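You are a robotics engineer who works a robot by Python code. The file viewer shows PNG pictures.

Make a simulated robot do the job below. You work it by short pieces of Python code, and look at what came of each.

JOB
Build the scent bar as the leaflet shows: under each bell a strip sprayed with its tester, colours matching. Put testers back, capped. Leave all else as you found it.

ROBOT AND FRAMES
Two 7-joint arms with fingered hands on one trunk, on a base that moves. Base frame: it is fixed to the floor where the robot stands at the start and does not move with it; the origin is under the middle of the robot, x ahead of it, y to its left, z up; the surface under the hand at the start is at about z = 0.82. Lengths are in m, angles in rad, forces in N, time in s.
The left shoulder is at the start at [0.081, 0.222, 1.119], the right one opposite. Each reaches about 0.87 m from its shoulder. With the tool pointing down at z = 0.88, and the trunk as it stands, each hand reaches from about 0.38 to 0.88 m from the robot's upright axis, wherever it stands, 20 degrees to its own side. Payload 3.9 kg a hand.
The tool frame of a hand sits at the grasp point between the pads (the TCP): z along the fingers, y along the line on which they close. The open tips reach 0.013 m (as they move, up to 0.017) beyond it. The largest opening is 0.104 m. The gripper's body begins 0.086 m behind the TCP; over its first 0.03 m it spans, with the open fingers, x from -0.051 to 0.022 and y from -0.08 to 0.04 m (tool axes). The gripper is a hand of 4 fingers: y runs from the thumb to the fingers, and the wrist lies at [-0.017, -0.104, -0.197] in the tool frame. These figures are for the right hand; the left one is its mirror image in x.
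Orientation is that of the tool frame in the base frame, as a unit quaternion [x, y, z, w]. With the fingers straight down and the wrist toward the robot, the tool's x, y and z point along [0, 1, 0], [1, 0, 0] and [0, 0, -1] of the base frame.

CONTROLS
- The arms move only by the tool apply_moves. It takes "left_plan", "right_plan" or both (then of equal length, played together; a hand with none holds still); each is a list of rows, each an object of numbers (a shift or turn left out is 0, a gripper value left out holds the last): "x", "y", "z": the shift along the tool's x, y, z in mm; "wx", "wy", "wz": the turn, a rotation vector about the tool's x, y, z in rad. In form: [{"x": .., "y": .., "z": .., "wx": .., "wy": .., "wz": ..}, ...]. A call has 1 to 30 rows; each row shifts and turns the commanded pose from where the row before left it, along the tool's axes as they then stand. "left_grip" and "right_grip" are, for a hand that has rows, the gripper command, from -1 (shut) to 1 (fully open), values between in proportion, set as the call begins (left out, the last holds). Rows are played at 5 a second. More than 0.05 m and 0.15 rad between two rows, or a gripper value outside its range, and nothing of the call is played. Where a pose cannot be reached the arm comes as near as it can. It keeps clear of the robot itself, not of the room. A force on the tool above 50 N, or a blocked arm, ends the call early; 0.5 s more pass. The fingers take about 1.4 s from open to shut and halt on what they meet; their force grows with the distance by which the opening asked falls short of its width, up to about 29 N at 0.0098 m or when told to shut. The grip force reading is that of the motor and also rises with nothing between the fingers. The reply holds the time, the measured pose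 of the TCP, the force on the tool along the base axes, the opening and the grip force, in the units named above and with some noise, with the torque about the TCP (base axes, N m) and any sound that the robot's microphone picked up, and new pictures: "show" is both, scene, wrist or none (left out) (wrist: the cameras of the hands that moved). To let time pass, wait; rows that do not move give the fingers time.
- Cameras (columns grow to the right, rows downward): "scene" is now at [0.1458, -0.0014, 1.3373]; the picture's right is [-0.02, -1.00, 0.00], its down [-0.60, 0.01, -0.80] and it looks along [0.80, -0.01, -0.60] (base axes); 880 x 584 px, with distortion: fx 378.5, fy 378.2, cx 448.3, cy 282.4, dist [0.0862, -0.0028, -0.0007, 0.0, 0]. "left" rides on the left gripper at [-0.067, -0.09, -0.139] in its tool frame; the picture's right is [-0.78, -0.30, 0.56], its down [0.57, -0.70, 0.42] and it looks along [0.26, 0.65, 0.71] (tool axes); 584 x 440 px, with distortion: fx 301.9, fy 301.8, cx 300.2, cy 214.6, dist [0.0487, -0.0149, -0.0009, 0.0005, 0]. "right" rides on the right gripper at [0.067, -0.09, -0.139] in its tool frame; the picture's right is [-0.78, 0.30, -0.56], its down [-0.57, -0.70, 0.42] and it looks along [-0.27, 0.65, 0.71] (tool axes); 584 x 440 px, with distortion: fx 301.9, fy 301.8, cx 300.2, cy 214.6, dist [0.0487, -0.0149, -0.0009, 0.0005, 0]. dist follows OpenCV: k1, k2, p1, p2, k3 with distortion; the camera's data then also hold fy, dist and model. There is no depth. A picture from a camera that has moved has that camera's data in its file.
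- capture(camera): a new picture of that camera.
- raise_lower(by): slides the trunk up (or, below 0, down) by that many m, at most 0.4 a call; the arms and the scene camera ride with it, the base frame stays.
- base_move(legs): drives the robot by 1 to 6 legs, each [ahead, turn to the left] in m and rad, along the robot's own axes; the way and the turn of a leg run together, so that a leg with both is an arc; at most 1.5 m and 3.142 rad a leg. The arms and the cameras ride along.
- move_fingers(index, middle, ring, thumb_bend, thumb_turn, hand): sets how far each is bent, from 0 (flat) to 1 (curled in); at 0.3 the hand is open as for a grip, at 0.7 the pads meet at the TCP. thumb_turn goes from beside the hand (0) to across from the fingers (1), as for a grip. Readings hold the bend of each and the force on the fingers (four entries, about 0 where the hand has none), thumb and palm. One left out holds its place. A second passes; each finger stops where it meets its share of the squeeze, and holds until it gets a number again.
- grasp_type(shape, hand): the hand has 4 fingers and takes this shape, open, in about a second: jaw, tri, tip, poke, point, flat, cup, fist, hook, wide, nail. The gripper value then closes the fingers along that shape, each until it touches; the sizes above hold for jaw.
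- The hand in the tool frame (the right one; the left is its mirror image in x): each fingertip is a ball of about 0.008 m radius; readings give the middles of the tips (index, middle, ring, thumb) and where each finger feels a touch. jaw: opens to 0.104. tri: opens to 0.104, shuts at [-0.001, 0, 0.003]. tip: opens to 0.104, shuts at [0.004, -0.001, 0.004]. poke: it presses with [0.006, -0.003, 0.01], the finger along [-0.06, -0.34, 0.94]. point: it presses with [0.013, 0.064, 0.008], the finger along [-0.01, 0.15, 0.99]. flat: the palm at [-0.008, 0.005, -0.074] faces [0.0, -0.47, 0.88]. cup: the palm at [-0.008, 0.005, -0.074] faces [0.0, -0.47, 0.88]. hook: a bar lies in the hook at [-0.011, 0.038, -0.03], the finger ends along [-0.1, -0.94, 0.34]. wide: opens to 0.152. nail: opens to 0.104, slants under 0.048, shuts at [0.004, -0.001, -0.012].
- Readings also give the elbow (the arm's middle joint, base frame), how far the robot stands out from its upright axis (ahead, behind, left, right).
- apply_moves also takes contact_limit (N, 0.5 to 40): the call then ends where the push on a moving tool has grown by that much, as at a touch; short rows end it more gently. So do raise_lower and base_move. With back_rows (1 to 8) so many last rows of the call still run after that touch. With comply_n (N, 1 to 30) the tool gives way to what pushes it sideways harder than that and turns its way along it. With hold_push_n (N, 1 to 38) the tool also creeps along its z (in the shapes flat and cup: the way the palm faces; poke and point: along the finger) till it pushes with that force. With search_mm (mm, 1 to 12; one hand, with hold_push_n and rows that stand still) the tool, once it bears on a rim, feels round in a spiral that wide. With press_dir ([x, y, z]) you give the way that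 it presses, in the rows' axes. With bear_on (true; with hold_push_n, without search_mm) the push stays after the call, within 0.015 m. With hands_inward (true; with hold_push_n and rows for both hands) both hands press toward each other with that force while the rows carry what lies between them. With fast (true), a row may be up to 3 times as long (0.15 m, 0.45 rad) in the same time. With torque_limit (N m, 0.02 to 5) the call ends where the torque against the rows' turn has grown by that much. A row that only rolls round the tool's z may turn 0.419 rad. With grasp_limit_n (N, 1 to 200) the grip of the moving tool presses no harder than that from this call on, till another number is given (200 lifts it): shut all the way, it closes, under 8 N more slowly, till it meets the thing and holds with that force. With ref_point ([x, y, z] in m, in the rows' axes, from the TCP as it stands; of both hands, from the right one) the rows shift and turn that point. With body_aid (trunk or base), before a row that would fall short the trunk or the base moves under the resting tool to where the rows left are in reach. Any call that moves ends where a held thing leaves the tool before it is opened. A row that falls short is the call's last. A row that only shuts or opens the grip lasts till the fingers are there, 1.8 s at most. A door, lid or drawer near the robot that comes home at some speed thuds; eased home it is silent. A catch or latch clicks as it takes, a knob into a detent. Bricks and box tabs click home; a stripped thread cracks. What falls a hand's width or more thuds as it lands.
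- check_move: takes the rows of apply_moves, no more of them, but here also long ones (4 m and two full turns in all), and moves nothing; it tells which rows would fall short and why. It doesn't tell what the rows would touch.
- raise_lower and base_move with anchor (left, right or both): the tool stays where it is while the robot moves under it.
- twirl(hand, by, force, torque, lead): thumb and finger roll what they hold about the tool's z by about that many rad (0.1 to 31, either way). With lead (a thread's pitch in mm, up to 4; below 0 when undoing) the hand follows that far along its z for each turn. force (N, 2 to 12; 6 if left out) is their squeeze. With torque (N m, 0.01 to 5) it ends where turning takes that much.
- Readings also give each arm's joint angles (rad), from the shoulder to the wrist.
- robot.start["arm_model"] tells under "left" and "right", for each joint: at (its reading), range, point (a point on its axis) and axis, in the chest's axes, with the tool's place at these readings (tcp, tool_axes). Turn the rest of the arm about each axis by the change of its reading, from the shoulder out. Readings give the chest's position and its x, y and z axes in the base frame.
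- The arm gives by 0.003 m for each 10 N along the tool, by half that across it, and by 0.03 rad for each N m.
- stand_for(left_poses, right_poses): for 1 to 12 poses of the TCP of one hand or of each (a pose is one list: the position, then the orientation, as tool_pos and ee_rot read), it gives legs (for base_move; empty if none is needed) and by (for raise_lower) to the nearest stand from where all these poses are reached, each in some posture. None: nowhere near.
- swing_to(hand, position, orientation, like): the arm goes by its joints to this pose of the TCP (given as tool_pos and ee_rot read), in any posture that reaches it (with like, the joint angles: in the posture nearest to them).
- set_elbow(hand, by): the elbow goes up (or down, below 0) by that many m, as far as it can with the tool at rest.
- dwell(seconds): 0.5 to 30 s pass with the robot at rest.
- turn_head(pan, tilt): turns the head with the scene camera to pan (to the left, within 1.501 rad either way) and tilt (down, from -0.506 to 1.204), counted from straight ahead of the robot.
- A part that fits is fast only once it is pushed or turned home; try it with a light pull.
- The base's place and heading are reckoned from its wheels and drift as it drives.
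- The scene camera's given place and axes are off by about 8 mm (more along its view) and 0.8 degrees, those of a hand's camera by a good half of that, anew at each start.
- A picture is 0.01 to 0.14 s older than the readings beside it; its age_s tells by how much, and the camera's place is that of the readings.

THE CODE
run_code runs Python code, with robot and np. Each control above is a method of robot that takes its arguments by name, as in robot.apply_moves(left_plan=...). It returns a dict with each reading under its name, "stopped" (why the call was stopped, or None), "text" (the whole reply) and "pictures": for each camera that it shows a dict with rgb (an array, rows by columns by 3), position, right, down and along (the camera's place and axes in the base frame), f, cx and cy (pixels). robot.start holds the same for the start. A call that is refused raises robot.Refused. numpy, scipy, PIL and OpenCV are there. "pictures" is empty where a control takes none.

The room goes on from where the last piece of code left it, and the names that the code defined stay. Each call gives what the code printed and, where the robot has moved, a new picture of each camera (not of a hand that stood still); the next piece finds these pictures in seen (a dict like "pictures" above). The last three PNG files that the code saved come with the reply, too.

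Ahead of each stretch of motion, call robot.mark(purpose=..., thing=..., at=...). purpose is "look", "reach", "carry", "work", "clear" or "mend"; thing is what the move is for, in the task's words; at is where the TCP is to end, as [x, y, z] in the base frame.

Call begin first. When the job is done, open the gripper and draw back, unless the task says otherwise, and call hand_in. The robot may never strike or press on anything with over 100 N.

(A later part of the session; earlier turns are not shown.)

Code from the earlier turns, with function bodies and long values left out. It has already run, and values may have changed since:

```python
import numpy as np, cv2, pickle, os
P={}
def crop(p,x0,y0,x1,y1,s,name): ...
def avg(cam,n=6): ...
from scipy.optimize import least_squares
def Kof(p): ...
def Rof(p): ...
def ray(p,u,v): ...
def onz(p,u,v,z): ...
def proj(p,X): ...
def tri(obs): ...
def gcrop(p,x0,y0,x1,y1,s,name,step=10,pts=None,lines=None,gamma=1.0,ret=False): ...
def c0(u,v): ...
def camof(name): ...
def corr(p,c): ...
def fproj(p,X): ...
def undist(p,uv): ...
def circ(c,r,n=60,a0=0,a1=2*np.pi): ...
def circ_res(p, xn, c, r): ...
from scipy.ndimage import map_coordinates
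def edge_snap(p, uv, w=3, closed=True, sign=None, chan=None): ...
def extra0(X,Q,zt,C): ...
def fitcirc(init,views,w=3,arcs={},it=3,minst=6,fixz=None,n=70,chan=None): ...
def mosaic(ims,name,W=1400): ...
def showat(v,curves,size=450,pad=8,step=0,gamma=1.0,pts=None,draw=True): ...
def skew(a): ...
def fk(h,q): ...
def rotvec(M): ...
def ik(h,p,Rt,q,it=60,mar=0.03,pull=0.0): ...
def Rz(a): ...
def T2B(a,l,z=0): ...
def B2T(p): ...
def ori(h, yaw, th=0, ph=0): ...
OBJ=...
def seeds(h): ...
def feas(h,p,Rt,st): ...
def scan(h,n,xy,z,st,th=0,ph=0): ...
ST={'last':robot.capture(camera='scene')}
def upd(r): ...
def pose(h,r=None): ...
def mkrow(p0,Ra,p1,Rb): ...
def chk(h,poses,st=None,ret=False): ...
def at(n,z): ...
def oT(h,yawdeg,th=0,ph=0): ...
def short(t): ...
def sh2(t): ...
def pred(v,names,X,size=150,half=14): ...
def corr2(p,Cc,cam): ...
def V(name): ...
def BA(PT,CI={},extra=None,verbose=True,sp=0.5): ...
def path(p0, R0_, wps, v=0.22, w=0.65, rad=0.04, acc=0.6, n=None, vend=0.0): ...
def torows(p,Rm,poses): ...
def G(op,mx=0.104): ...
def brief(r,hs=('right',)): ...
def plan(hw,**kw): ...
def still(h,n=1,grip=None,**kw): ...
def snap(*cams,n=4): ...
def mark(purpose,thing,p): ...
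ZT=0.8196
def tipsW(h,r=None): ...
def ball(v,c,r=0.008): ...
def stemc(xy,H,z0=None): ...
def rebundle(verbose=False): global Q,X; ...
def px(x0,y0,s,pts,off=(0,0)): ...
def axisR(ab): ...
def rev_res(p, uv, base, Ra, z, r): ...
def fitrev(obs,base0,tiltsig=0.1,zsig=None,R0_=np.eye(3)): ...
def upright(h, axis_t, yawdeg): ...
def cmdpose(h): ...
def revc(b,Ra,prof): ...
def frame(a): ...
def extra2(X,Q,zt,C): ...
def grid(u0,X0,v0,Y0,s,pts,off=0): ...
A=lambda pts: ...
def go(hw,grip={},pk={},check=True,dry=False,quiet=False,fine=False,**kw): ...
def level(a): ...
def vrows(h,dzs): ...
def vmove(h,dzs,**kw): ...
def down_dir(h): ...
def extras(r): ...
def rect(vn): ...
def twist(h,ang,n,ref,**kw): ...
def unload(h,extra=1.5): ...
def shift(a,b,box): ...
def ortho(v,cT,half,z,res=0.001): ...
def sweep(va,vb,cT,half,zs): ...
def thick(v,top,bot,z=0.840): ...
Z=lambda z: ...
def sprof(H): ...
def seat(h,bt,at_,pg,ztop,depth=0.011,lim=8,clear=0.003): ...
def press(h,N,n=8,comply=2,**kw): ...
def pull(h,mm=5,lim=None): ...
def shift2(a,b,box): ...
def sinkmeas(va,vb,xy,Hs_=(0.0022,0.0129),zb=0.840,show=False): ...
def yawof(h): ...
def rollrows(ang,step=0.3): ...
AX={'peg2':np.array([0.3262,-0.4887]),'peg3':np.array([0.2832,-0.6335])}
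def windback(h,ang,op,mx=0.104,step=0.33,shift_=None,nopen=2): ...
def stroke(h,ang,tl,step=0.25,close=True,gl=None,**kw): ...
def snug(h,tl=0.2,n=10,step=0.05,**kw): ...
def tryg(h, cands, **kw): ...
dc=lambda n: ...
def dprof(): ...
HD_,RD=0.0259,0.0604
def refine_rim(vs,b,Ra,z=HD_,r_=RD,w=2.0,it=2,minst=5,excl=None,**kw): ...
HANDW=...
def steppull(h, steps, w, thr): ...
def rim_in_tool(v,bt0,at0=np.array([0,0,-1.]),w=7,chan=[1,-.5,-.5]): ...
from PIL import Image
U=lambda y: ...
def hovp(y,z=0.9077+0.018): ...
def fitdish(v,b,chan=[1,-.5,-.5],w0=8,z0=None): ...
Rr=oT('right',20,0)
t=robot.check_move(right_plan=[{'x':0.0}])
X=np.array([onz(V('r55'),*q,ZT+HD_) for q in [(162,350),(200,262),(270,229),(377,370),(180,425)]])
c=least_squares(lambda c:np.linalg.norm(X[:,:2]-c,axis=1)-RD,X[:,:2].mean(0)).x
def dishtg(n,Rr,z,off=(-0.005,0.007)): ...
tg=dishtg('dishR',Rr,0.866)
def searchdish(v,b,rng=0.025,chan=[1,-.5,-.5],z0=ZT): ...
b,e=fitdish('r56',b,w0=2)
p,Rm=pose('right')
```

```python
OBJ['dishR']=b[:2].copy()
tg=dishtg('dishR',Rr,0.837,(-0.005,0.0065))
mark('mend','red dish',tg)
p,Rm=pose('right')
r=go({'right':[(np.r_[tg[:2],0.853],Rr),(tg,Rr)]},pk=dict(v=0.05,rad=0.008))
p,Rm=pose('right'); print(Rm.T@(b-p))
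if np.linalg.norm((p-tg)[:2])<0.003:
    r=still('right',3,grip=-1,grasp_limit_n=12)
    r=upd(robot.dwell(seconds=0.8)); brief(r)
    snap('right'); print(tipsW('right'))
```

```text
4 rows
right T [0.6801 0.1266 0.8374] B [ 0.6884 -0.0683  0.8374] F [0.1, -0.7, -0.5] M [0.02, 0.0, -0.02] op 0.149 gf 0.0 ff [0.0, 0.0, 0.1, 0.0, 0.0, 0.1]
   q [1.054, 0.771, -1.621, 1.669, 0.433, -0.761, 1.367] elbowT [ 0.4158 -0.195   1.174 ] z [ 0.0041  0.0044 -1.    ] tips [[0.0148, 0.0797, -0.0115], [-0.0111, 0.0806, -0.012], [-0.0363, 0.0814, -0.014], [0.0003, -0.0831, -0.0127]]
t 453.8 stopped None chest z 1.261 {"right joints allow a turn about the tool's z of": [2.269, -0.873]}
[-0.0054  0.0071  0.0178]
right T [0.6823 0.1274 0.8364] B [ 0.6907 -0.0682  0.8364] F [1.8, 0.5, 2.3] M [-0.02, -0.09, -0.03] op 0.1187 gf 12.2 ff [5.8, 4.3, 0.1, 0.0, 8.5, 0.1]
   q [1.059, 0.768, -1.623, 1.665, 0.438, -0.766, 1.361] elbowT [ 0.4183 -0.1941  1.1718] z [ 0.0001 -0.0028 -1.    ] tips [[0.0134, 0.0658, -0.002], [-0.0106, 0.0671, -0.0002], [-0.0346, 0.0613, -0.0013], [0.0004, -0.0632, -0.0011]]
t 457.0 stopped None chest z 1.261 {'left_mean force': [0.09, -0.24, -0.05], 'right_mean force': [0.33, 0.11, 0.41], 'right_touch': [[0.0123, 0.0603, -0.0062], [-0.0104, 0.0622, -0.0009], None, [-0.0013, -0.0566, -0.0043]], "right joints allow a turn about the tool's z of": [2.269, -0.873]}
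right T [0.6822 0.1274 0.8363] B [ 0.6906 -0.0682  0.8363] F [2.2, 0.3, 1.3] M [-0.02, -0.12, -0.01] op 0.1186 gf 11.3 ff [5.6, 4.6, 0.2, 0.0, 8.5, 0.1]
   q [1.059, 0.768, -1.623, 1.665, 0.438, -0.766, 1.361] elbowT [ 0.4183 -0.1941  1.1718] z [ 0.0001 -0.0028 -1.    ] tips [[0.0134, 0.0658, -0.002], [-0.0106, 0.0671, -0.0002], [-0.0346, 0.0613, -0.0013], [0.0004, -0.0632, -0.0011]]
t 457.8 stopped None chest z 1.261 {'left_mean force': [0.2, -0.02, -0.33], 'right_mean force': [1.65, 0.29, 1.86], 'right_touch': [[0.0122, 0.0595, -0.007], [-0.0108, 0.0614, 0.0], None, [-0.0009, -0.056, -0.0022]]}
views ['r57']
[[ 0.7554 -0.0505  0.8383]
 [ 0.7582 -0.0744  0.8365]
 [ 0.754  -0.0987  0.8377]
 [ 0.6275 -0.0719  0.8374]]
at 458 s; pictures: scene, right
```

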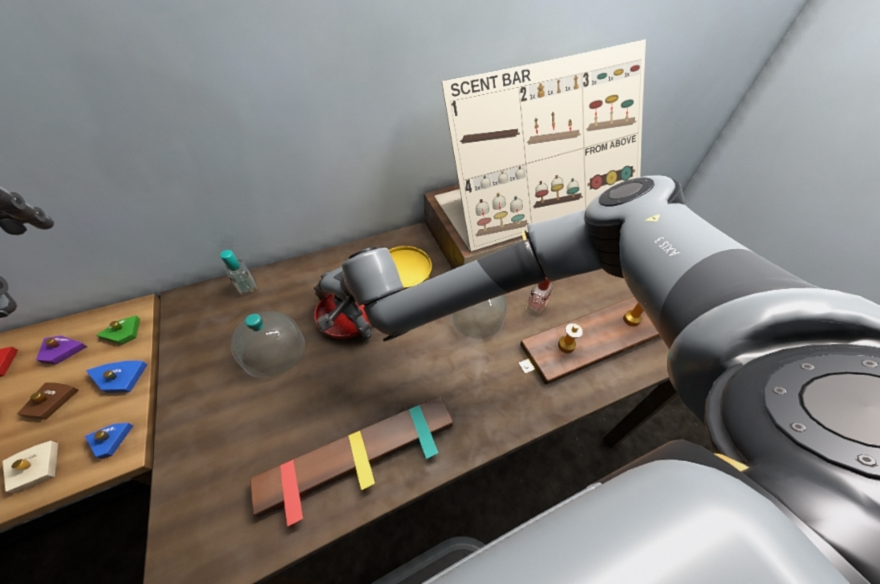

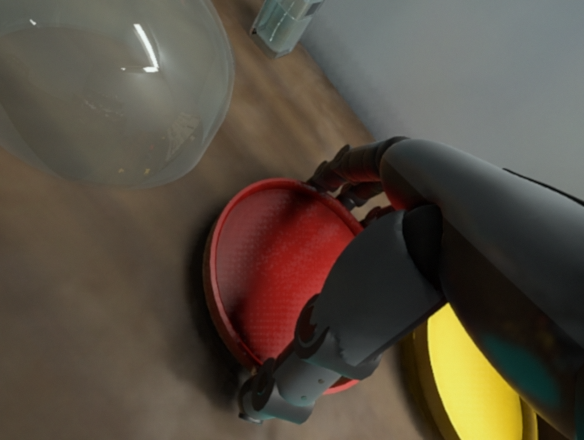

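```python
p,Rm=pose('right')
mark('carry','red dish',p+[0,0,0.015])
r=vmove('right',[3,5,5,2])
r=upd(robot.dwell(seconds=0.8)); print(r['t'],r['right_touch'],r['right_finger forces'],r['right_fingertips'],r.get('right_mean force'))
snap('right')
b,Ra,e=rim_in_tool('r58',np.array([-0.005,0.003,0.017]),w=4)
mosaic([showat('r58',[b+circ([0,0,HD_],RD,160)@Ra.T],600,pts=e,pad=30)],'a.png')
```

```text
right T [0.6808 0.1264 0.8513] B [ 0.689  -0.0687  0.8513] F [-0.1, -0.7, -1.7] M [0.0, 0.03, -0.02] op 0.1166 gf 11.7 ff [5.3, 4.5, 0.0, 0.0, 10.0, 0.0]
   q [1.096, 0.794, -1.632, 1.71, 0.471, -0.784, 1.361] elbowT [ 0.4213 -0.1985  1.1856] z [-0.0027 -0.0029 -1.    ] tips [[0.0122, 0.0668, -0.0011], [-0.0106, 0.0671, -0.0002], [-0.0346, 0.0613, -0.0013], [0.0004, -0.0632, -0.0011]]
t 459.0 stopped None chest z 1.2603 {'right_touch': [[0.013, 0.0601, -0.0058], [-0.0109, 0.0617, 0.0008], None, [0.0001, -0.0569, -0.0027]], "right joints allow a turn about the tool's z of": [2.269, -0.698]}
459.8 [[0.0121, 0.0604, -0.0063], [-0.0107, 0.0612, 0.0005], None, [-0.0005, -0.0568, -0.0024]] [5.2, 4.5, 0.1, 0.1, 10.0, 0.0] [[0.0122, 0.0668, -0.0011], [-0.0106, 0.0671, -0.0002], [-0.0346, 0.0613, -0.0013], [0.0004, -0.0632, -0.0011]] [-0.13, -0.03, -1.77]
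views ['r58']
base [ 0.6927 -0.0742  0.8332] axis [ 0.0292 -0.009   0.9995] rms px 0.4 sd [0.0002 0.0002 0.0003 0.0085 0.0034]
base [ 0.6925 -0.0739  0.8329] axis [ 0.0318 -0.0214  0.9993] rms px 0.6 sd [0.0002 0.0002 0.0002 0.0059 0.003 ]
base [ 0.6925 -0.0739  0.833 ] axis [ 0.0316 -0.0194  0.9993] rms px 0.39 sd [0.0001 0.0002 0.0002 0.005  0.0028]
r58 tool [-0.0052  0.0029  0.0186] [-0.0241  0.0273 -0.9993]
at 460 s; pictures: scene, right, a.png
```

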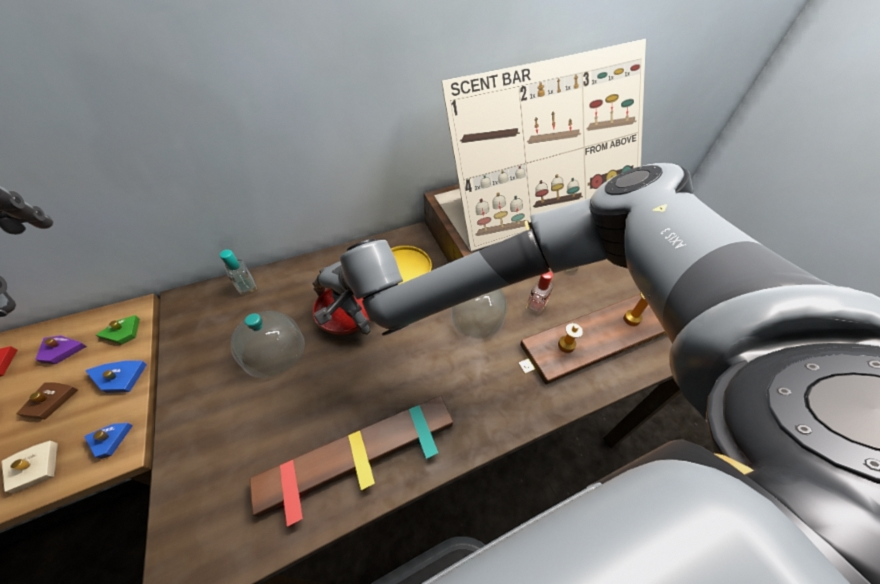

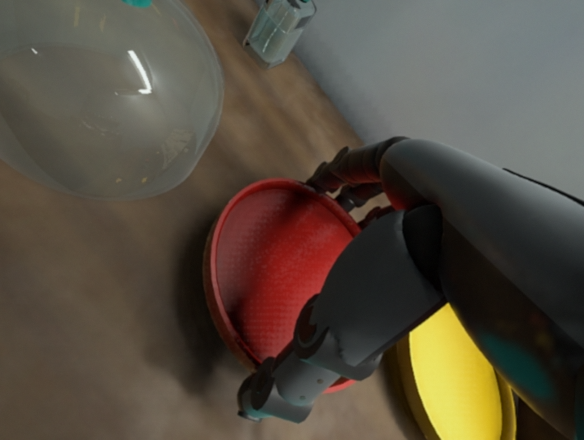

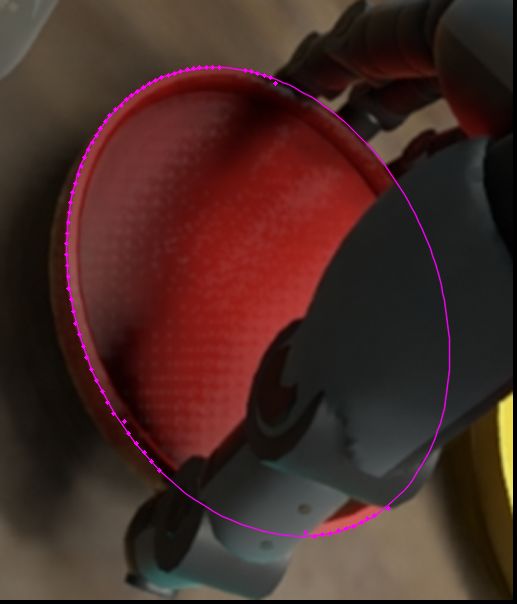

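```python
b57,e57=fitdish('r57',np.r_[0.694,-0.0735,ZT],w0=3)
p,Rm=pose('right',P['r57']['state']); bt57=Rm.T@(b57-p); at57=Rm.T@np.array([0,0,1.]); print(bt57,at57)
_=rim_in_tool('r57',bt57,at57,w=3)
bt=bt57.copy(); at_=at57.copy()
U=lambda y:upright('right',at_,y)
def hovp(y,z=0.9077+0.015): return at('peg1',z)-U(y)@bt
p,Rm=pose('right')
mark('carry','red dish',hovp(50))
cands=[[(T2B(0.665,0.11,0.91),U(22)),(T2B(0.56,0.0,0.975),U(35)),(T2B(0.49,-0.15,0.975),U(y)),(hovp(y)+[0,0,0.02],U(y)),(hovp(y),U(y))] for y in (45,55,65,75)]
r=tryg('right',cands,pk=dict(v=0.15,acc=0.4))
snap('scene','right')
```

```text
r57 [ 0.6928 -0.0739  0.0604] [ 0.6928 -0.0739] [0.6859 0.1225 0.8196] 72
[-0.0058  0.0018  0.0167] [-0.0028 -0.0001 -1.    ]
base [ 0.6922 -0.0737  0.8199] axis [0.0191 0.0016 0.9998] rms px 0.38 sd [0.0002 0.0002 0.0002 0.0064 0.0031]
base [ 0.6922 -0.0736  0.8197] axis [ 0.0181 -0.0019  0.9998] rms px 0.47 sd [0.0001 0.0002 0.0002 0.0056 0.0032]
base [ 0.6922 -0.0735  0.8197] axis [ 0.0175 -0.0048  0.9998] rms px 0.14 sd [0.0001 0.0001 0.0001 0.0049 0.0029]
r57 tool [-0.0054  0.0012  0.0166] [-0.0087  0.017  -0.9998]
path 0
19 rows
right T [ 0.4453 -0.2272  0.9375] B [ 0.3641 -0.3425  0.9375] F [-0.3, 0.7, -1.9] M [0.01, -0.01, 0.01] op 0.1184 gf 11.9 ff [4.6, 4.1, 0.9, 0.1, 9.4, 0.0]
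   q [1.314, 2.208, -1.939, 2.327, 2.164, -0.44, -0.976] elbowT [ 0.1147 -0.3225  1.3662] z [ 0.  0. -1.] tips [[0.0122, 0.0668, -0.0011], [-0.0106, 0.0686, -0.0009], [-0.0348, 0.061, 0.0003], [0.0003, -0.0618, -0.0014]]
t 464.1 stopped None chest z 1.2601 {'right_touch': [[0.0117, 0.0612, -0.0062], [-0.0109, 0.0616, 0.0001], [-0.0324, 0.0553, -0.0011], [-0.0011, -0.056, -0.0011]], "right joints allow a turn about the tool's z of": [0.175, -3.142]}
views ['s59', 'r59']
at 464 s; pictures: scene, right
```

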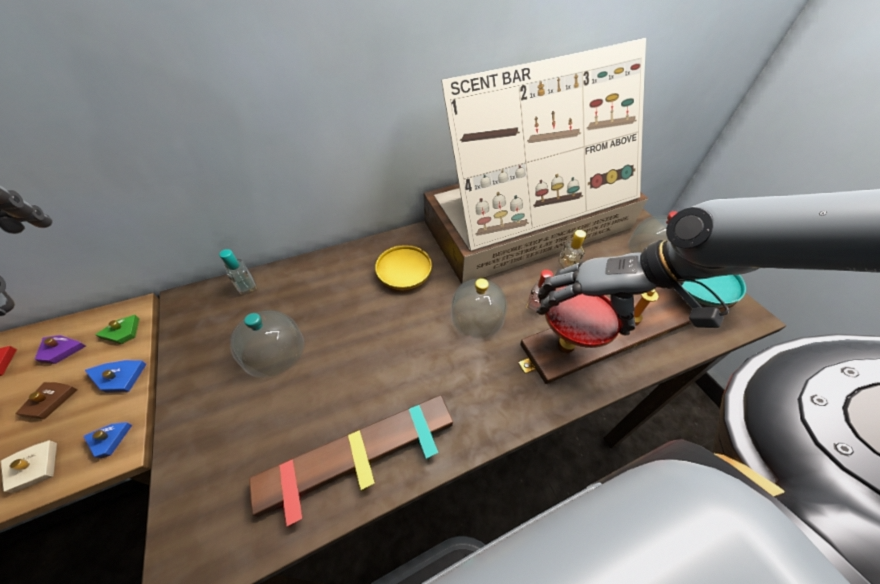

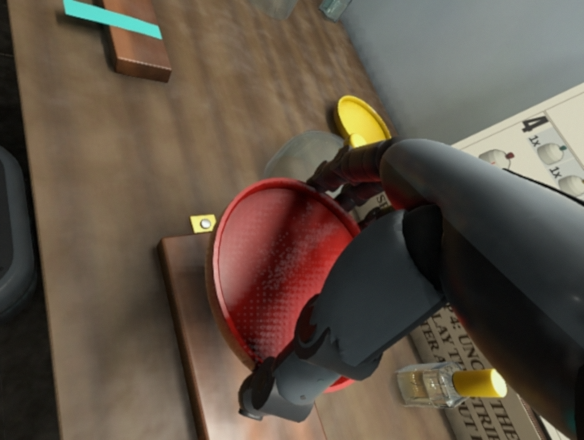

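```python
b,Ra,e=rim_in_tool('r59',np.array([-0.0058,0.003,0.018]),w=3)
b2,Ra2,ob=refine_rim(['r59','s59'],b,Ra,excl={'s59':(540,270,640,305)})
p,Rm=pose('right'); print('two views',b2,Ra2[:,2],'tool',Rm.T@(b2-p),Rm.T@Ra2[:,2], 'peg1',OBJ['peg1'],AX)
mosaic([showat(v,[b2+circ([0,0,HD_],RD,160)@Ra2.T],600,pts=o[1],pad=20) for v,o in zip(['r59','s59'],ob)],'a.png')
```

```text
base [ 0.3676 -0.3459  0.919 ] axis [ 0.0391 -0.0337  0.9987] rms px 0.76 sd [0.0004 0.0001 0.0003 0.0052 0.0056]
base [ 0.3674 -0.3463  0.9198] axis [ 0.0366 -0.0256  0.999 ] rms px 0.65 sd [0.0003 0.0002 0.0004 0.0067 0.0063]
base [ 0.3673 -0.3463  0.9199] axis [ 0.0369 -0.026   0.999 ] rms px 0.27 sd [0.0002 0.0001 0.0002 0.0043 0.0048]
r59 tool [-0.0049  0.001   0.0176] [-0.0405  0.0199 -0.999 ]
base [ 0.3672 -0.3463  0.9198] axis [ 0.0393 -0.0275  0.9988] rms px 0.27 sd [0.0002 0.0001 0.0002 0.0041 0.0044]
base [ 0.3672 -0.3463  0.9198] axis [ 0.0385 -0.0271  0.9989] rms px 0.28 sd [0.0002 0.0001 0.0002 0.0042 0.0046]
two views [ 0.3672 -0.3463  0.9198] [ 0.0385 -0.0271  0.9989] tool [-0.0048  0.0009  0.0177] [-0.0423  0.0207 -0.9989] peg1 [ 0.3674 -0.3472] {'peg2': array([ 0.3262, -0.4887]), 'peg3': array([ 0.2832, -0.6321]), 'peg1': array([ 0.367 , -0.3449])}
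at 464 s; pictures: a.png
```

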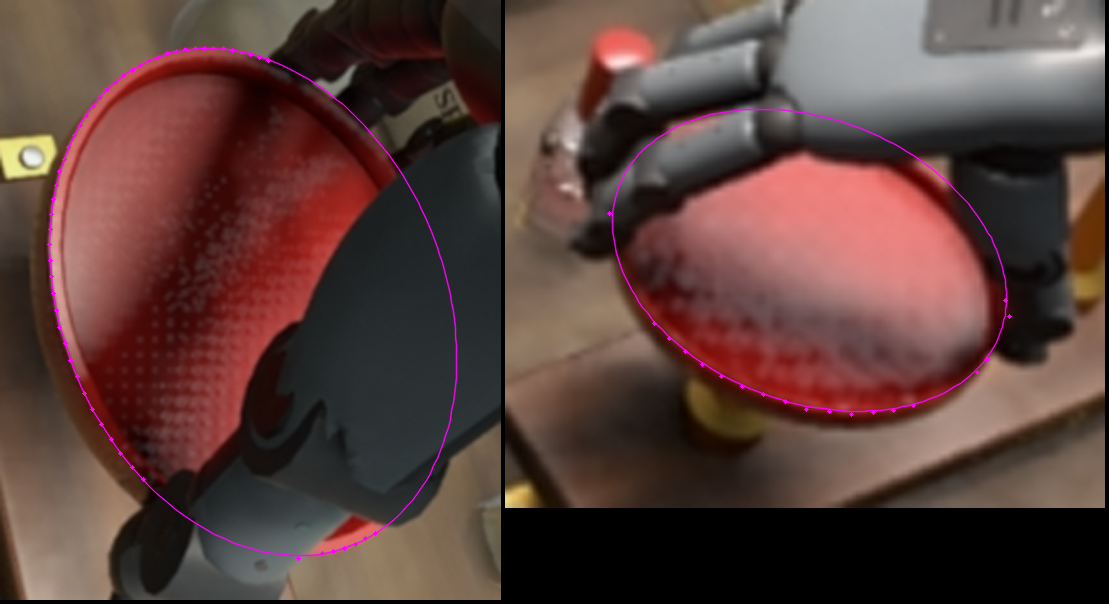

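```python
bt=np.array([-0.0051,0.0013,0.0177]); at_=np.array([-0.037,0.007,-1.0]); at_/=np.linalg.norm(at_)
pg=np.array([0.3673,-0.3467])
mark('carry','red dish',np.r_[pg,0.895+0.0177])
r=seat('right',bt,at_,pg,0.9077,depth=0.012,lim=5)
brief(r); snap('scene','right')
```

```text
above [ 0.367  -0.3473  0.9121] axis [-0.0017  0.0023  1.    ] [-0.1, -0.6, -1.9]
after [ 0.3654 -0.3474  0.8967] axis [-0.0017  0.0023  1.    ] [0.0, -1.5, -2.0] [-0.02, 0.0, 0.02] stopped in row 14 (right hand)
["stopped in row 14 (right hand): the force on the tool changed by as much as was asked; the commanded pose now lies on the row's line, as far along as the tool got"]
right T [ 0.4428 -0.2284  0.9142] B [ 0.3614 -0.343   0.9142] F [0.0, -1.5, -2.0] M [-0.02, 0.0, 0.02] op 0.1178 gf 11.7 ff [3.1, 3.4, 2.5, 0.0, 9.1, 0.1]
   q [1.272, 2.15, -1.984, 2.32, 2.128, -0.318, -0.997] elbowT [ 0.1283 -0.3285  1.3634] z [ 0.0255 -0.0314 -0.9992] tips [[0.0122, 0.0668, -0.0011], [-0.0106, 0.0686, -0.0009], [-0.0352, 0.0603, 0.0002], [0.0003, -0.0618, -0.0014]]
t 468.5 stopped stopped in row 14 (right hand): the force on the tool changed by as much as was asked; the commanded pose now lies on the row's line, as far along as the tool got chest z 1.26 {'right_touch': [[0.0118, 0.0609, -0.0066], [-0.0114, 0.0623, -0.0001], [-0.0319, 0.0548, -0.001], [0.0004, -0.0565, -0.0011]], "right joints allow a turn about the tool's z of": [0.0, -3.316], 'stopped in row 14 (right hand)': "the force on the tool changed by as much as was asked; the commanded pose now lies on the row's line, as far along as the tool got"}
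views ['s60', 'r60']
at 469 s; pictures: scene, right
```

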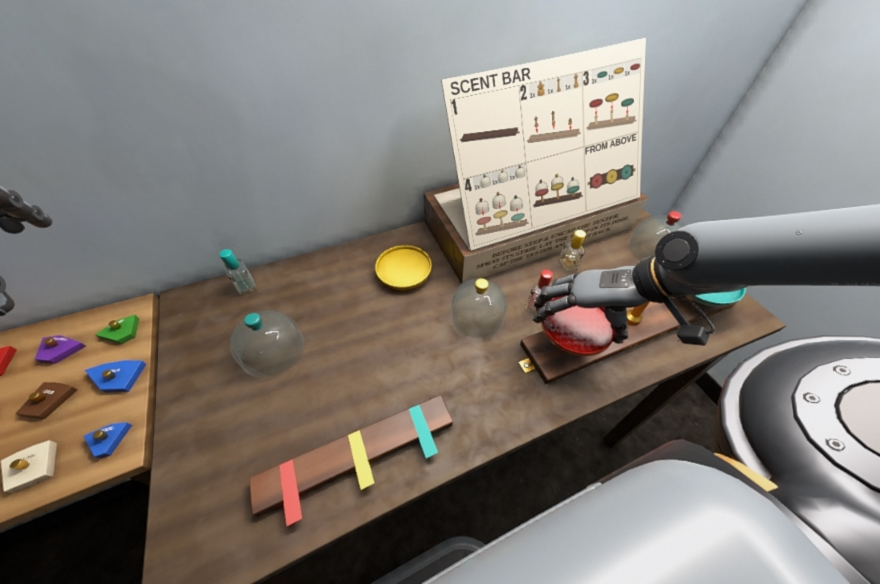

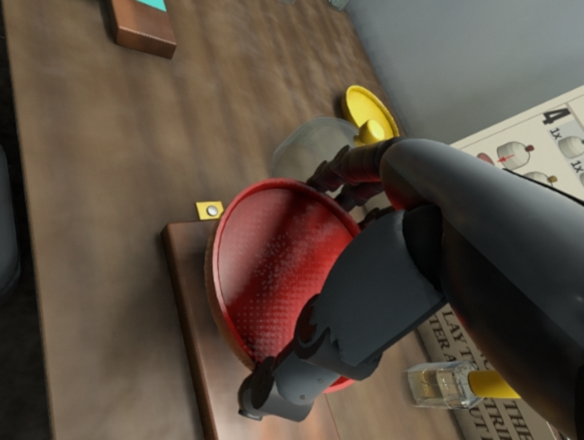

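```python
p,Rm=pose('right'); mark('work','red dish',p+[0,0,-0.002])
r=press('right',36,16,right_grip=-1,grasp_limit_n=200)
print(r['right_mean force'],r['right_touch'],r['right_fingertips'])
snap('right')
b,Ra,e=rim_in_tool('r61',bt,at_,w=4)
```

```text
press [ 0.3616 -0.3418  0.9059] [-2.1, 1.2, 32.8] [0.05, 0.0, 0.04] op 0.1153 [19.5, 11.7, 4.9, 0.1, 37.3, 0.0] None
[]
[-3.38, -0.34, 28.47] [[0.0119, 0.0617, -0.0118], [-0.0114, 0.0641, -0.0006], [-0.0328, 0.058, -0.0022], [-0.0013, -0.0544, -0.0081]] [[0.0122, 0.0668, -0.0011], [-0.0113, 0.0695, 0.0], [-0.0347, 0.0627, -0.0015], [0.0006, -0.0596, 0.0001]]
views ['r61']
base [ 0.3624 -0.3448  0.8885] axis [ 0.0989 -0.0766  0.9921] rms px 1.69 sd [0.001  0.0003 0.0004 0.0141 0.0325]
base [ 0.3635 -0.3446  0.8887] axis [ 0.0715 -0.1048  0.9919] rms px 1.32 sd [0.0005 0.0002 0.0003 0.0053 0.0095]
base [ 0.3658 -0.3449  0.889 ] axis [ 0.0324 -0.0971  0.9947] rms px 0.79 sd [0.0012 0.0004 0.0003 0.0128 0.0216]
r61 tool [-0.0038  0.0014  0.0172] [-0.1534  0.0296 -0.9877]
at 472 s; pictures: scene, right, left
```

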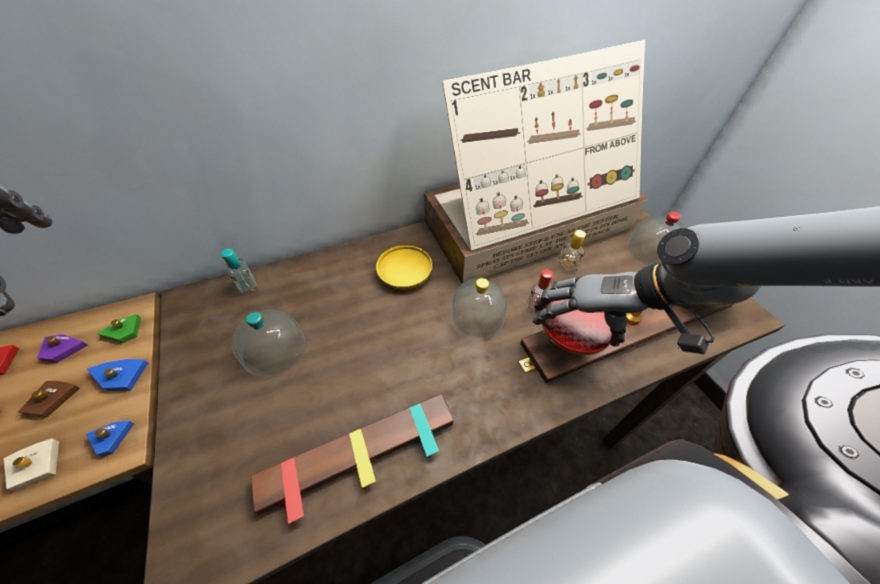

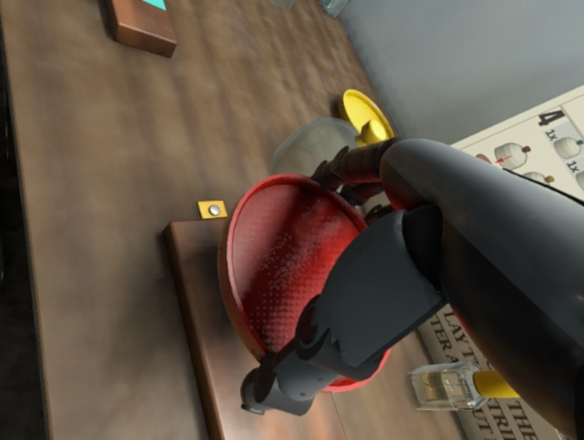

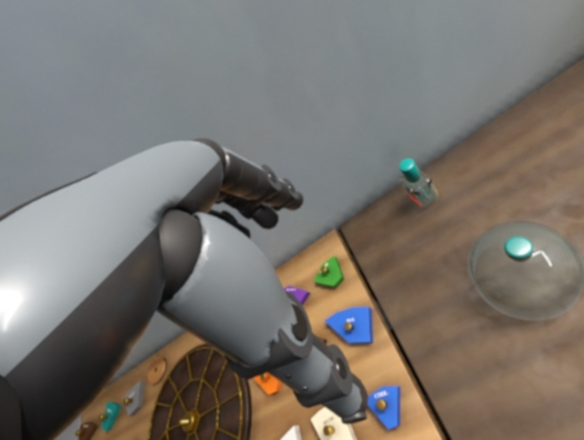

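```python
res=steppull('right',[1.5]*5,1.7,3.0); print(res)
brief(ST['last']); snap('scene','right')
b,Ra,e=rim_in_tool('r62',np.array([-0.005,0.002,0.013]),at_,w=5)
mosaic([showat('r62',[b+circ([0,0,HD_],RD,160)@Ra.T],600,pts=e,pad=30)],'a.png')
```

```text
unload 14.7
 step 0 z 0.9082 F [1.43, 1.82, -0.78] [0.02, -0.03, 0.01]
 step 1 z 0.9084 F [2.23, 2.28, -2.09] [0.05, -0.04, 0.0]
 step 2 z 0.909 F [2.52, 2.46, -3.32] [0.03, 0.04, 0.0]
 step 3 z 0.9119 F [2.45, 2.53, -3.89] [0.04, -0.04, 0.04]
False
right T [ 0.4414 -0.228   0.9119] B [ 0.3602 -0.3422  0.9119] F [2.9, 2.6, -3.2] M [0.04, -0.04, 0.04] op 0.1146 gf 29.4 ff [18.8, 12.0, 5.0, 0.0, 31.0, 0.0]
   q [1.311, 2.159, -2.028, 2.299, 2.248, -0.318, -1.131] elbowT [ 0.1269 -0.3289  1.3596] z [ 0.0515 -0.019  -0.9985] tips [[0.0122, 0.0668, -0.0011], [-0.0113, 0.0695, 0.0], [-0.0347, 0.0627, -0.0015], [0.0006, -0.0596, 0.0001]]
t 476.2 stopped None chest z 1.2608 {'left_mean force': [-0.03, 0.06, -0.2], 'right_mean force': [2.45, 2.53, -3.89], 'right_touch': [[0.0122, 0.0614, -0.0095], [-0.0108, 0.064, -0.0008], [-0.0323, 0.0585, -0.0004], [0.0003, -0.0542, -0.0075]], "right joints allow a turn about the tool's z of": [0.175, -3.316]}
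views ['s62', 'r62']
base [ 0.3694 -0.3472  0.8962] axis [-0.071   0.0009  0.9975] rms px 1.39 sd [0.0004 0.0002 0.0003 0.0082 0.0091]
base [ 0.371  -0.3479  0.896 ] axis [-0.1011  0.0149  0.9948] rms px 0.72 sd [0.0003 0.0002 0.0004 0.0072 0.0078]
base [ 0.3717 -0.3482  0.8971] axis [-0.127   0.0225  0.9917] rms px 0.69 sd [0.0004 0.0002 0.0005 0.0077 0.0118]
r62 tool [-0.0102  0.0067  0.0154] [ 0.0393 -0.0648 -0.9971]
at 476 s; pictures: scene, right, left, a.png
```

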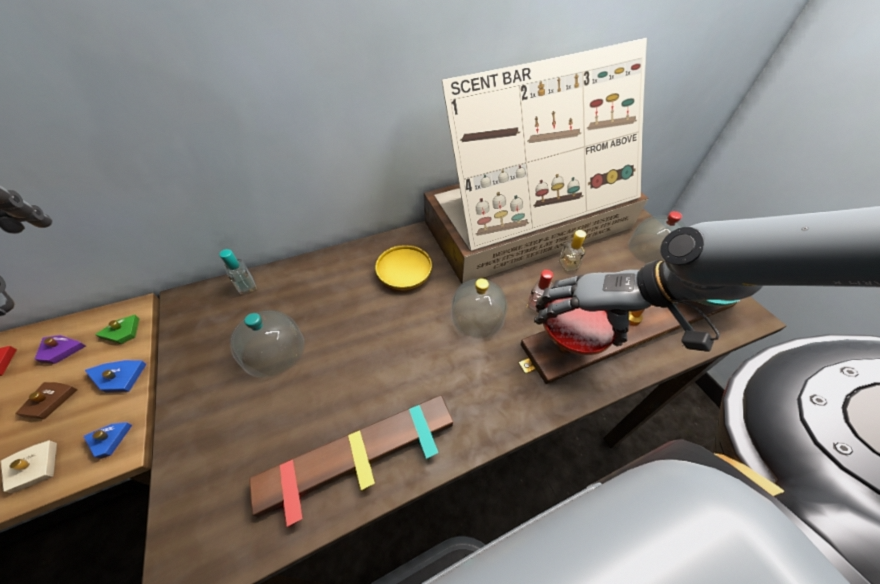

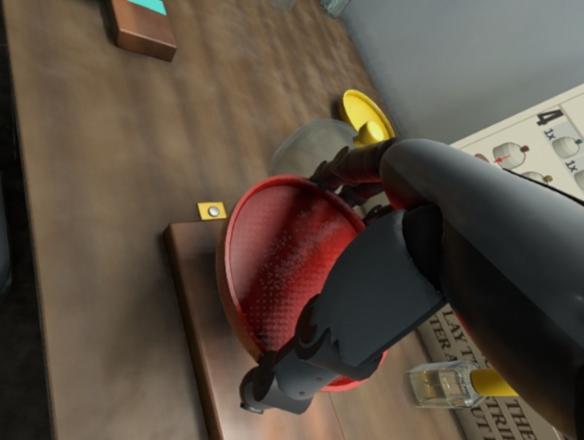

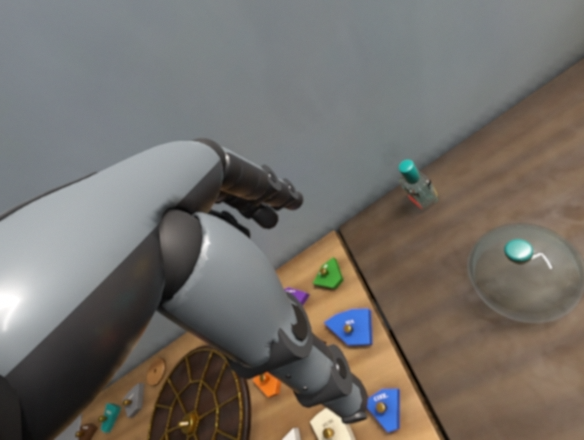

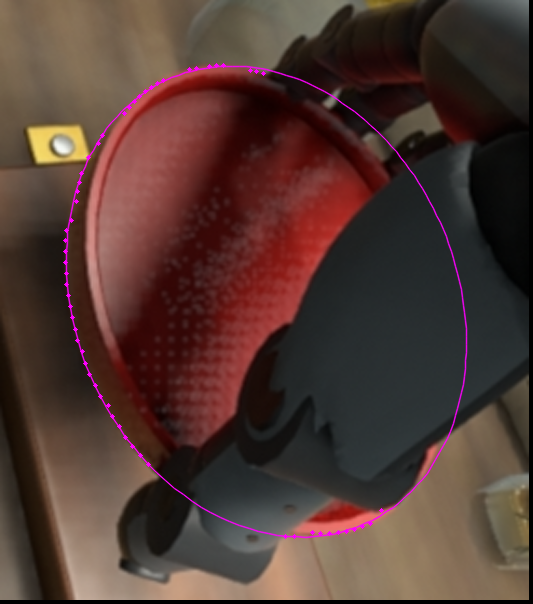

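```python
p,Rm=pose('right')
mark('carry','red dish',p+[0,0,-0.0035])
rows=[dict(zip('xyz',map(float,Rm.T@np.array([0.3,0.3,-1.5])))) for i in range(3)]+vrows('right',[-1.5]*4)
r=upd(robot.apply_moves(right_plan=rows,contact_limit=8)); brief(r)
p,Rm=pose('right')
mark('clear','red dish',p+[0,0,0.06])
r=still('right',3,grip=G(0.148,0.152))
Rr=oT('right',8,0)
hov=dishtg('dishY',Rr,0.875,(-0.005,0.007))
mark('reach','yellow dish',hov)
cands=[[(p+[0,0,0.045],Rm),(T2B(0.50,-0.17,0.985),oT('right',y)),(T2B(0.60,-0.05,0.985),oT('right',y2)),(hov+[-0.01,0,0.07],Rr),(hov,Rr)] for y,y2 in ((45,25),(55,35),(65,40))]
r=tryg('right',cands)
snap('scene','right')
b=searchdish('r63',at('dishY',ZT),0.012,chan=[.5,.5,-1]); print(b)
b,e=fitdish('r63',b,w0=2,chan=[.5,.5,-1]); p,Rm=pose('right'); print(Rm.T@(b-p))
mosaic([showat('r63',[b+circ([0,0,HD_],RD,160)],600,pts=e,pad=30)],'a.png')
```

```text
right T [ 0.4416 -0.2274  0.9079] B [ 0.3605 -0.3417  0.9079] F [0.0, 0.7, 0.8] M [0.0, -0.02, -0.03] op 0.1146 gf 29.4 ff [17.9, 11.3, 4.8, 0.0, 33.1, 0.1]
   q [1.309, 2.145, -2.035, 2.293, 2.251, -0.304, -1.136] elbowT [ 0.1321 -0.3299  1.3596] z [ 0.0525 -0.0173 -0.9985] tips [[0.0122, 0.0668, -0.0011], [-0.0113, 0.0695, 0.0], [-0.0347, 0.0627, -0.0015], [0.0006, -0.0596, 0.0001]]
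t 478.0 stopped stopped in row 7 (right hand): the force on the tool changed by as much as was asked; the commanded pose now lies on the row's line, as far along as the tool got chest z 1.2605 {'right_touch': [[0.0115, 0.0605, -0.0099], [-0.0105, 0.0635, -0.0006], [-0.0329, 0.0579, -0.0017], [-0.0004, -0.0546, -0.0072]], "right joints allow a turn about the tool's z of": [0.0, -3.491], 'stopped in row 7 (right hand)': "the force on the tool changed by as much as was asked; the commanded pose now lies on the row's line, as far along as the tool got"}
right T [ 0.4418 -0.2275  0.9076] B [ 0.3607 -0.3418  0.9076] F [0.5, 0.4, -0.2] M [0.02, 0.02, -0.02] op 0.1492 gf 0.1 ff [0.0, 0.0, 0.0, 0.1, 0.1, 0.0]
   q [1.307, 2.145, -2.033, 2.293, 2.25, -0.302, -1.134] elbowT [ 0.1321 -0.3299  1.3596] z [ 0.0515 -0.0189 -0.9985] tips [[0.0149, 0.0807, -0.0126], [-0.0115, 0.0818, -0.0123], [-0.0378, 0.0808, -0.0151], [-0.0003, -0.0824, -0.0136]]
t 480.2 stopped None chest z 1.2606 {'left_mean force': [0.12, -0.09, -0.01], 'right_mean force': [-0.25, 0.03, 0.1], "right joints allow a turn about the tool's z of": [0.0, -3.491]}
path 0
14 rows
right T [ 0.7467 -0.0134  0.8749] B [ 0.7132 -0.2214  0.8749] F [-0.6, 0.6, 0.4] M [-0.01, 0.0, -0.02] op 0.1493 gf 0.0 ff [0.0, 0.0, 0.0, 0.1, 0.0, 0.0]
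   q [1.066, 0.997, -1.541, 1.625, 0.635, -0.702, 1.246] elbowT [ 0.392  -0.2449  1.2049] z [-0.0017 -0.0041 -1.    ] tips [[0.0149, 0.0807, -0.0126], [-0.0114, 0.0806, -0.0125], [-0.0378, 0.0808, -0.0151], [-0.0003, -0.0824, -0.0136]]
t 483.5 stopped None chest z 1.2614 {"right joints allow a turn about the tool's z of": [2.094, -0.524]}
views ['s63', 'r63']
[ 0.7174 -0.2262  0.8196]
r63 [ 0.7159 -0.2271  0.0601] [ 0.7158 -0.2274] [ 0.7508 -0.0185  0.8196] 97
[-0.0054  0.0035  0.0553]
at 483 s; pictures: scene, right, a.png
```

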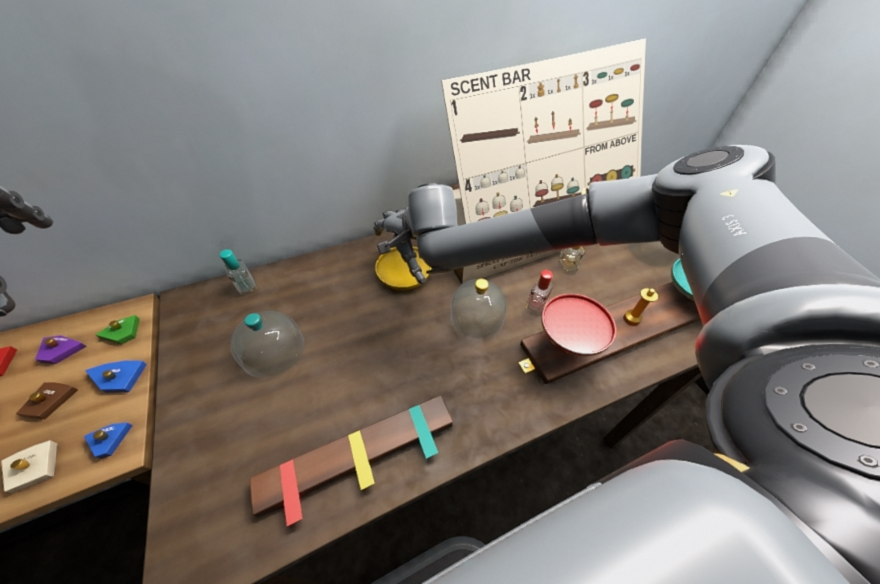

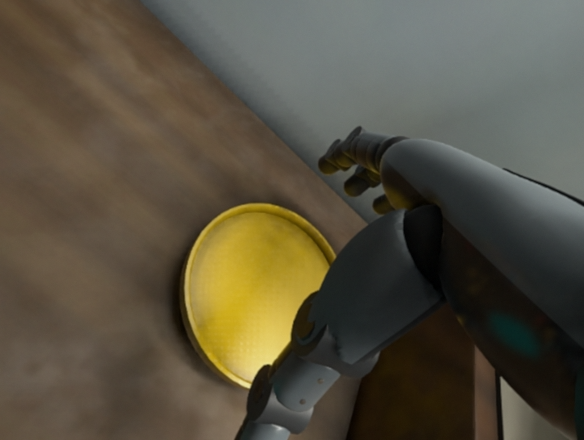

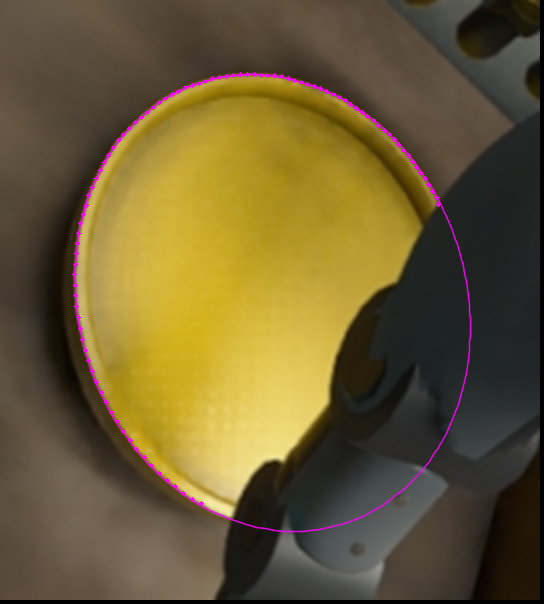

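```python
OBJ['dishY']=b[:2].copy()
tg=dishtg('dishY',Rr,0.837,(-0.005,0.0075))
mark('reach','yellow dish',tg)
r=go({'right':[(np.r_[tg[:2],0.858],Rr),(tg,Rr)]},pk=dict(v=0.06,rad=0.008))
p,Rm=pose('right'); print(Rm.T@(b-p))
if np.linalg.norm((p-tg)[:2])<0.003:
    r=still('right',3,grip=-1,grasp_limit_n=12)
    snap('right'); print(tipsW('right'))
```

```text
4 rows
right T [ 0.7441 -0.0152  0.837 ] B [ 0.7103 -0.2224  0.837 ] F [-0.6, -0.4, -0.1] M [0.0, 0.0, 0.05] op 0.1493 gf 0.1 ff [0.1, 0.1, 0.1, 0.0, 0.0, 0.1]
   q [1.019, 0.942, -1.567, 1.545, 0.559, -0.651, 1.295] elbowT [ 0.3951 -0.2365  1.1887] z [-0.0017 -0.0041 -1.    ] tips [[0.0149, 0.0807, -0.0126], [-0.0114, 0.0806, -0.0125], [-0.0378, 0.0808, -0.0151], [-0.0003, -0.0824, -0.0136]]
t 484.5 stopped None chest z 1.2601 {"right joints allow a turn about the tool's z of": [1.92, -0.524]}
[-0.0041  0.0062  0.0174]
right T [ 0.7433 -0.0138  0.8375] B [ 0.7099 -0.2208  0.8375] F [-1.1, 0.4, 0.8] M [0.02, -0.05, 0.0] op 0.1222 gf 11.9 ff [3.8, 2.1, 0.0, 0.1, 6.8, 0.0]
   q [1.019, 0.942, -1.567, 1.546, 0.557, -0.651, 1.297] elbowT [ 0.3951 -0.2365  1.1887] z [-0.0004 -0.0056 -1.    ] tips [[0.0133, 0.0696, -0.004], [-0.0109, 0.0707, -0.0037], [-0.0351, 0.067, -0.0035], [0.0002, -0.0601, 0.0002]]
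t 487.4 stopped None chest z 1.2601 {'left_mean force': [-0.02, 0.02, 0.09], 'right_mean force': [0.2, -0.17, 0.06], 'right_touch': [[0.0122, 0.0642, -0.0078], [-0.0101, 0.0649, -0.0031], None, [-0.0011, -0.0531, -0.006]], "right joints allow a turn about the tool's z of": [1.92, -0.524]}
views ['r64']
[[ 0.7807 -0.2177  0.8415]
 [ 0.7783 -0.2418  0.8413]
 [ 0.7711 -0.2652  0.8412]
 [ 0.6505 -0.2119  0.8373]]
at 487 s; pictures: scene, right
```

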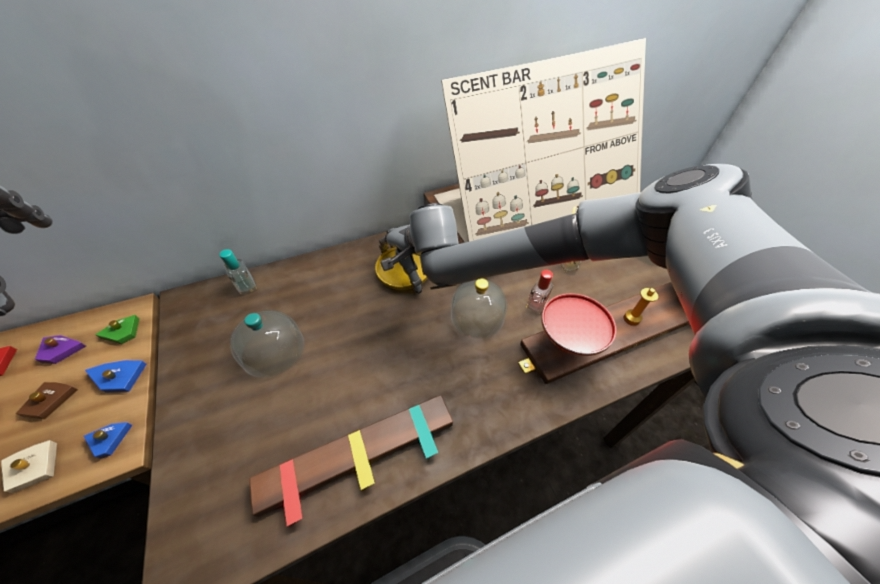

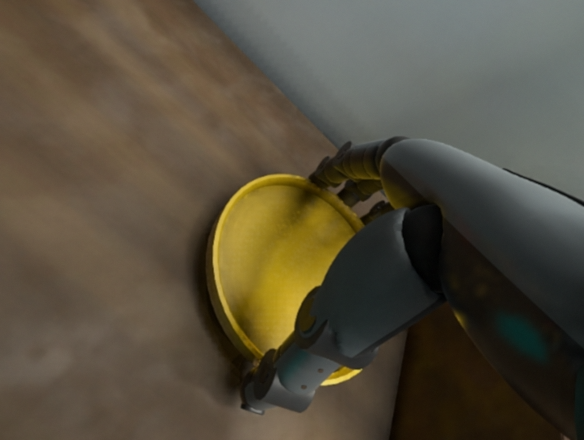

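```python
b64,e64=fitdish('r64',at('dishY',ZT),w0=3,chan=[.5,.5,-1])
p,Rm=pose('right'); bt=Rm.T@(b64-p); at_=Rm.T@np.array([0,0,1.]); print(bt,at_)
_=rim_in_tool('r64',bt,at_,w=3,chan=[.5,.5,-1])
U=lambda y:upright('right',at_,y)
def hovp(y,z=0.9327+0.015): return at('peg2',z)-U(y)@bt
mark('carry','yellow dish',hovp(20))
r=vmove('right',[0,2,4,5,5,4])
tips=np.array(r['right_fingertips']); ok=r['right_opening']>0.112 and r['right_finger forces'][4]>7 and tips[3,1]>-0.065
snap('right'); b,Ra,e=rim_in_tool('r65',bt,at_,w=3,chan=[.5,.5,-1]); print(ok)
```

```text
r64 [ 0.7154 -0.2271  0.06  ] [ 0.7155 -0.2276] [ 0.7506 -0.0187  0.8196] 75
[-0.0058  0.0065  0.0179] [-0.0056  0.0004 -1.    ]
base [ 0.7158 -0.2275  0.8186] axis [ 0.0041 -0.0058  1.    ] rms px 0.12 sd [0.0001 0.0002 0.0001 0.0048 0.0021]
base [ 0.7159 -0.2275  0.8186] axis [ 0.0032 -0.0045  1.    ] rms px 0.35 sd [0.0001 0.0002 0.0002 0.0054 0.0024]
base [ 0.7159 -0.2275  0.8186] axis [ 0.0026 -0.0047  1.    ] rms px 0.19 sd [0.0001 0.0002 0.0002 0.0051 0.0023]
r64 tool [-0.0057  0.0069  0.0189] [-0.0099  0.0037 -0.9999]
right T [ 0.7437 -0.0158  0.8579] B [ 0.7097 -0.2228  0.8579] F [0.3, 0.4, -1.2] M [0.0, 0.02, 0.01] op 0.122 gf 12.1 ff [5.0, 3.1, 0.0, 0.0, 8.1, 0.1]
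   q [1.045, 0.979, -1.557, 1.599, 0.595, -0.679, 1.274] elbowT [ 0.39   -0.2425  1.1982] z [-0.0017 -0.0041 -1.    ] tips [[0.0133, 0.0696, -0.004], [-0.0111, 0.0706, -0.0031], [-0.0353, 0.0658, -0.0027], [0.0, -0.0593, 0.0005]]
t 489.1 stopped None chest z 1.2601 {'right_touch': [[0.0118, 0.0643, -0.0068], [-0.01, 0.0642, -0.0029], None, [-0.0012, -0.0519, -0.0034]], "right joints allow a turn about the tool's z of": [2.094, -0.524]}
views ['r65']
base [ 0.7164 -0.2286  0.8386] axis [ 0.0129 -0.024   0.9996] rms px 0.11 sd [0.0019 0.0002 0.0027 0.0128 0.0161]
base [ 0.7165 -0.2286  0.8382] axis [ 0.0128 -0.0268  0.9996] rms px 0.42 sd [0.0001 0.0002 0.0002 0.0055 0.0024]
base [ 0.7165 -0.2286  0.8383] axis [ 0.0108 -0.027   0.9996] rms px 0.21 sd [0.0001 0.0002 0.0002 0.0054 0.0023]
r65 tool [-0.0046  0.0076  0.0196] [-0.0295  0.0135 -0.9995]
True
at 489 s; pictures: scene, right
```

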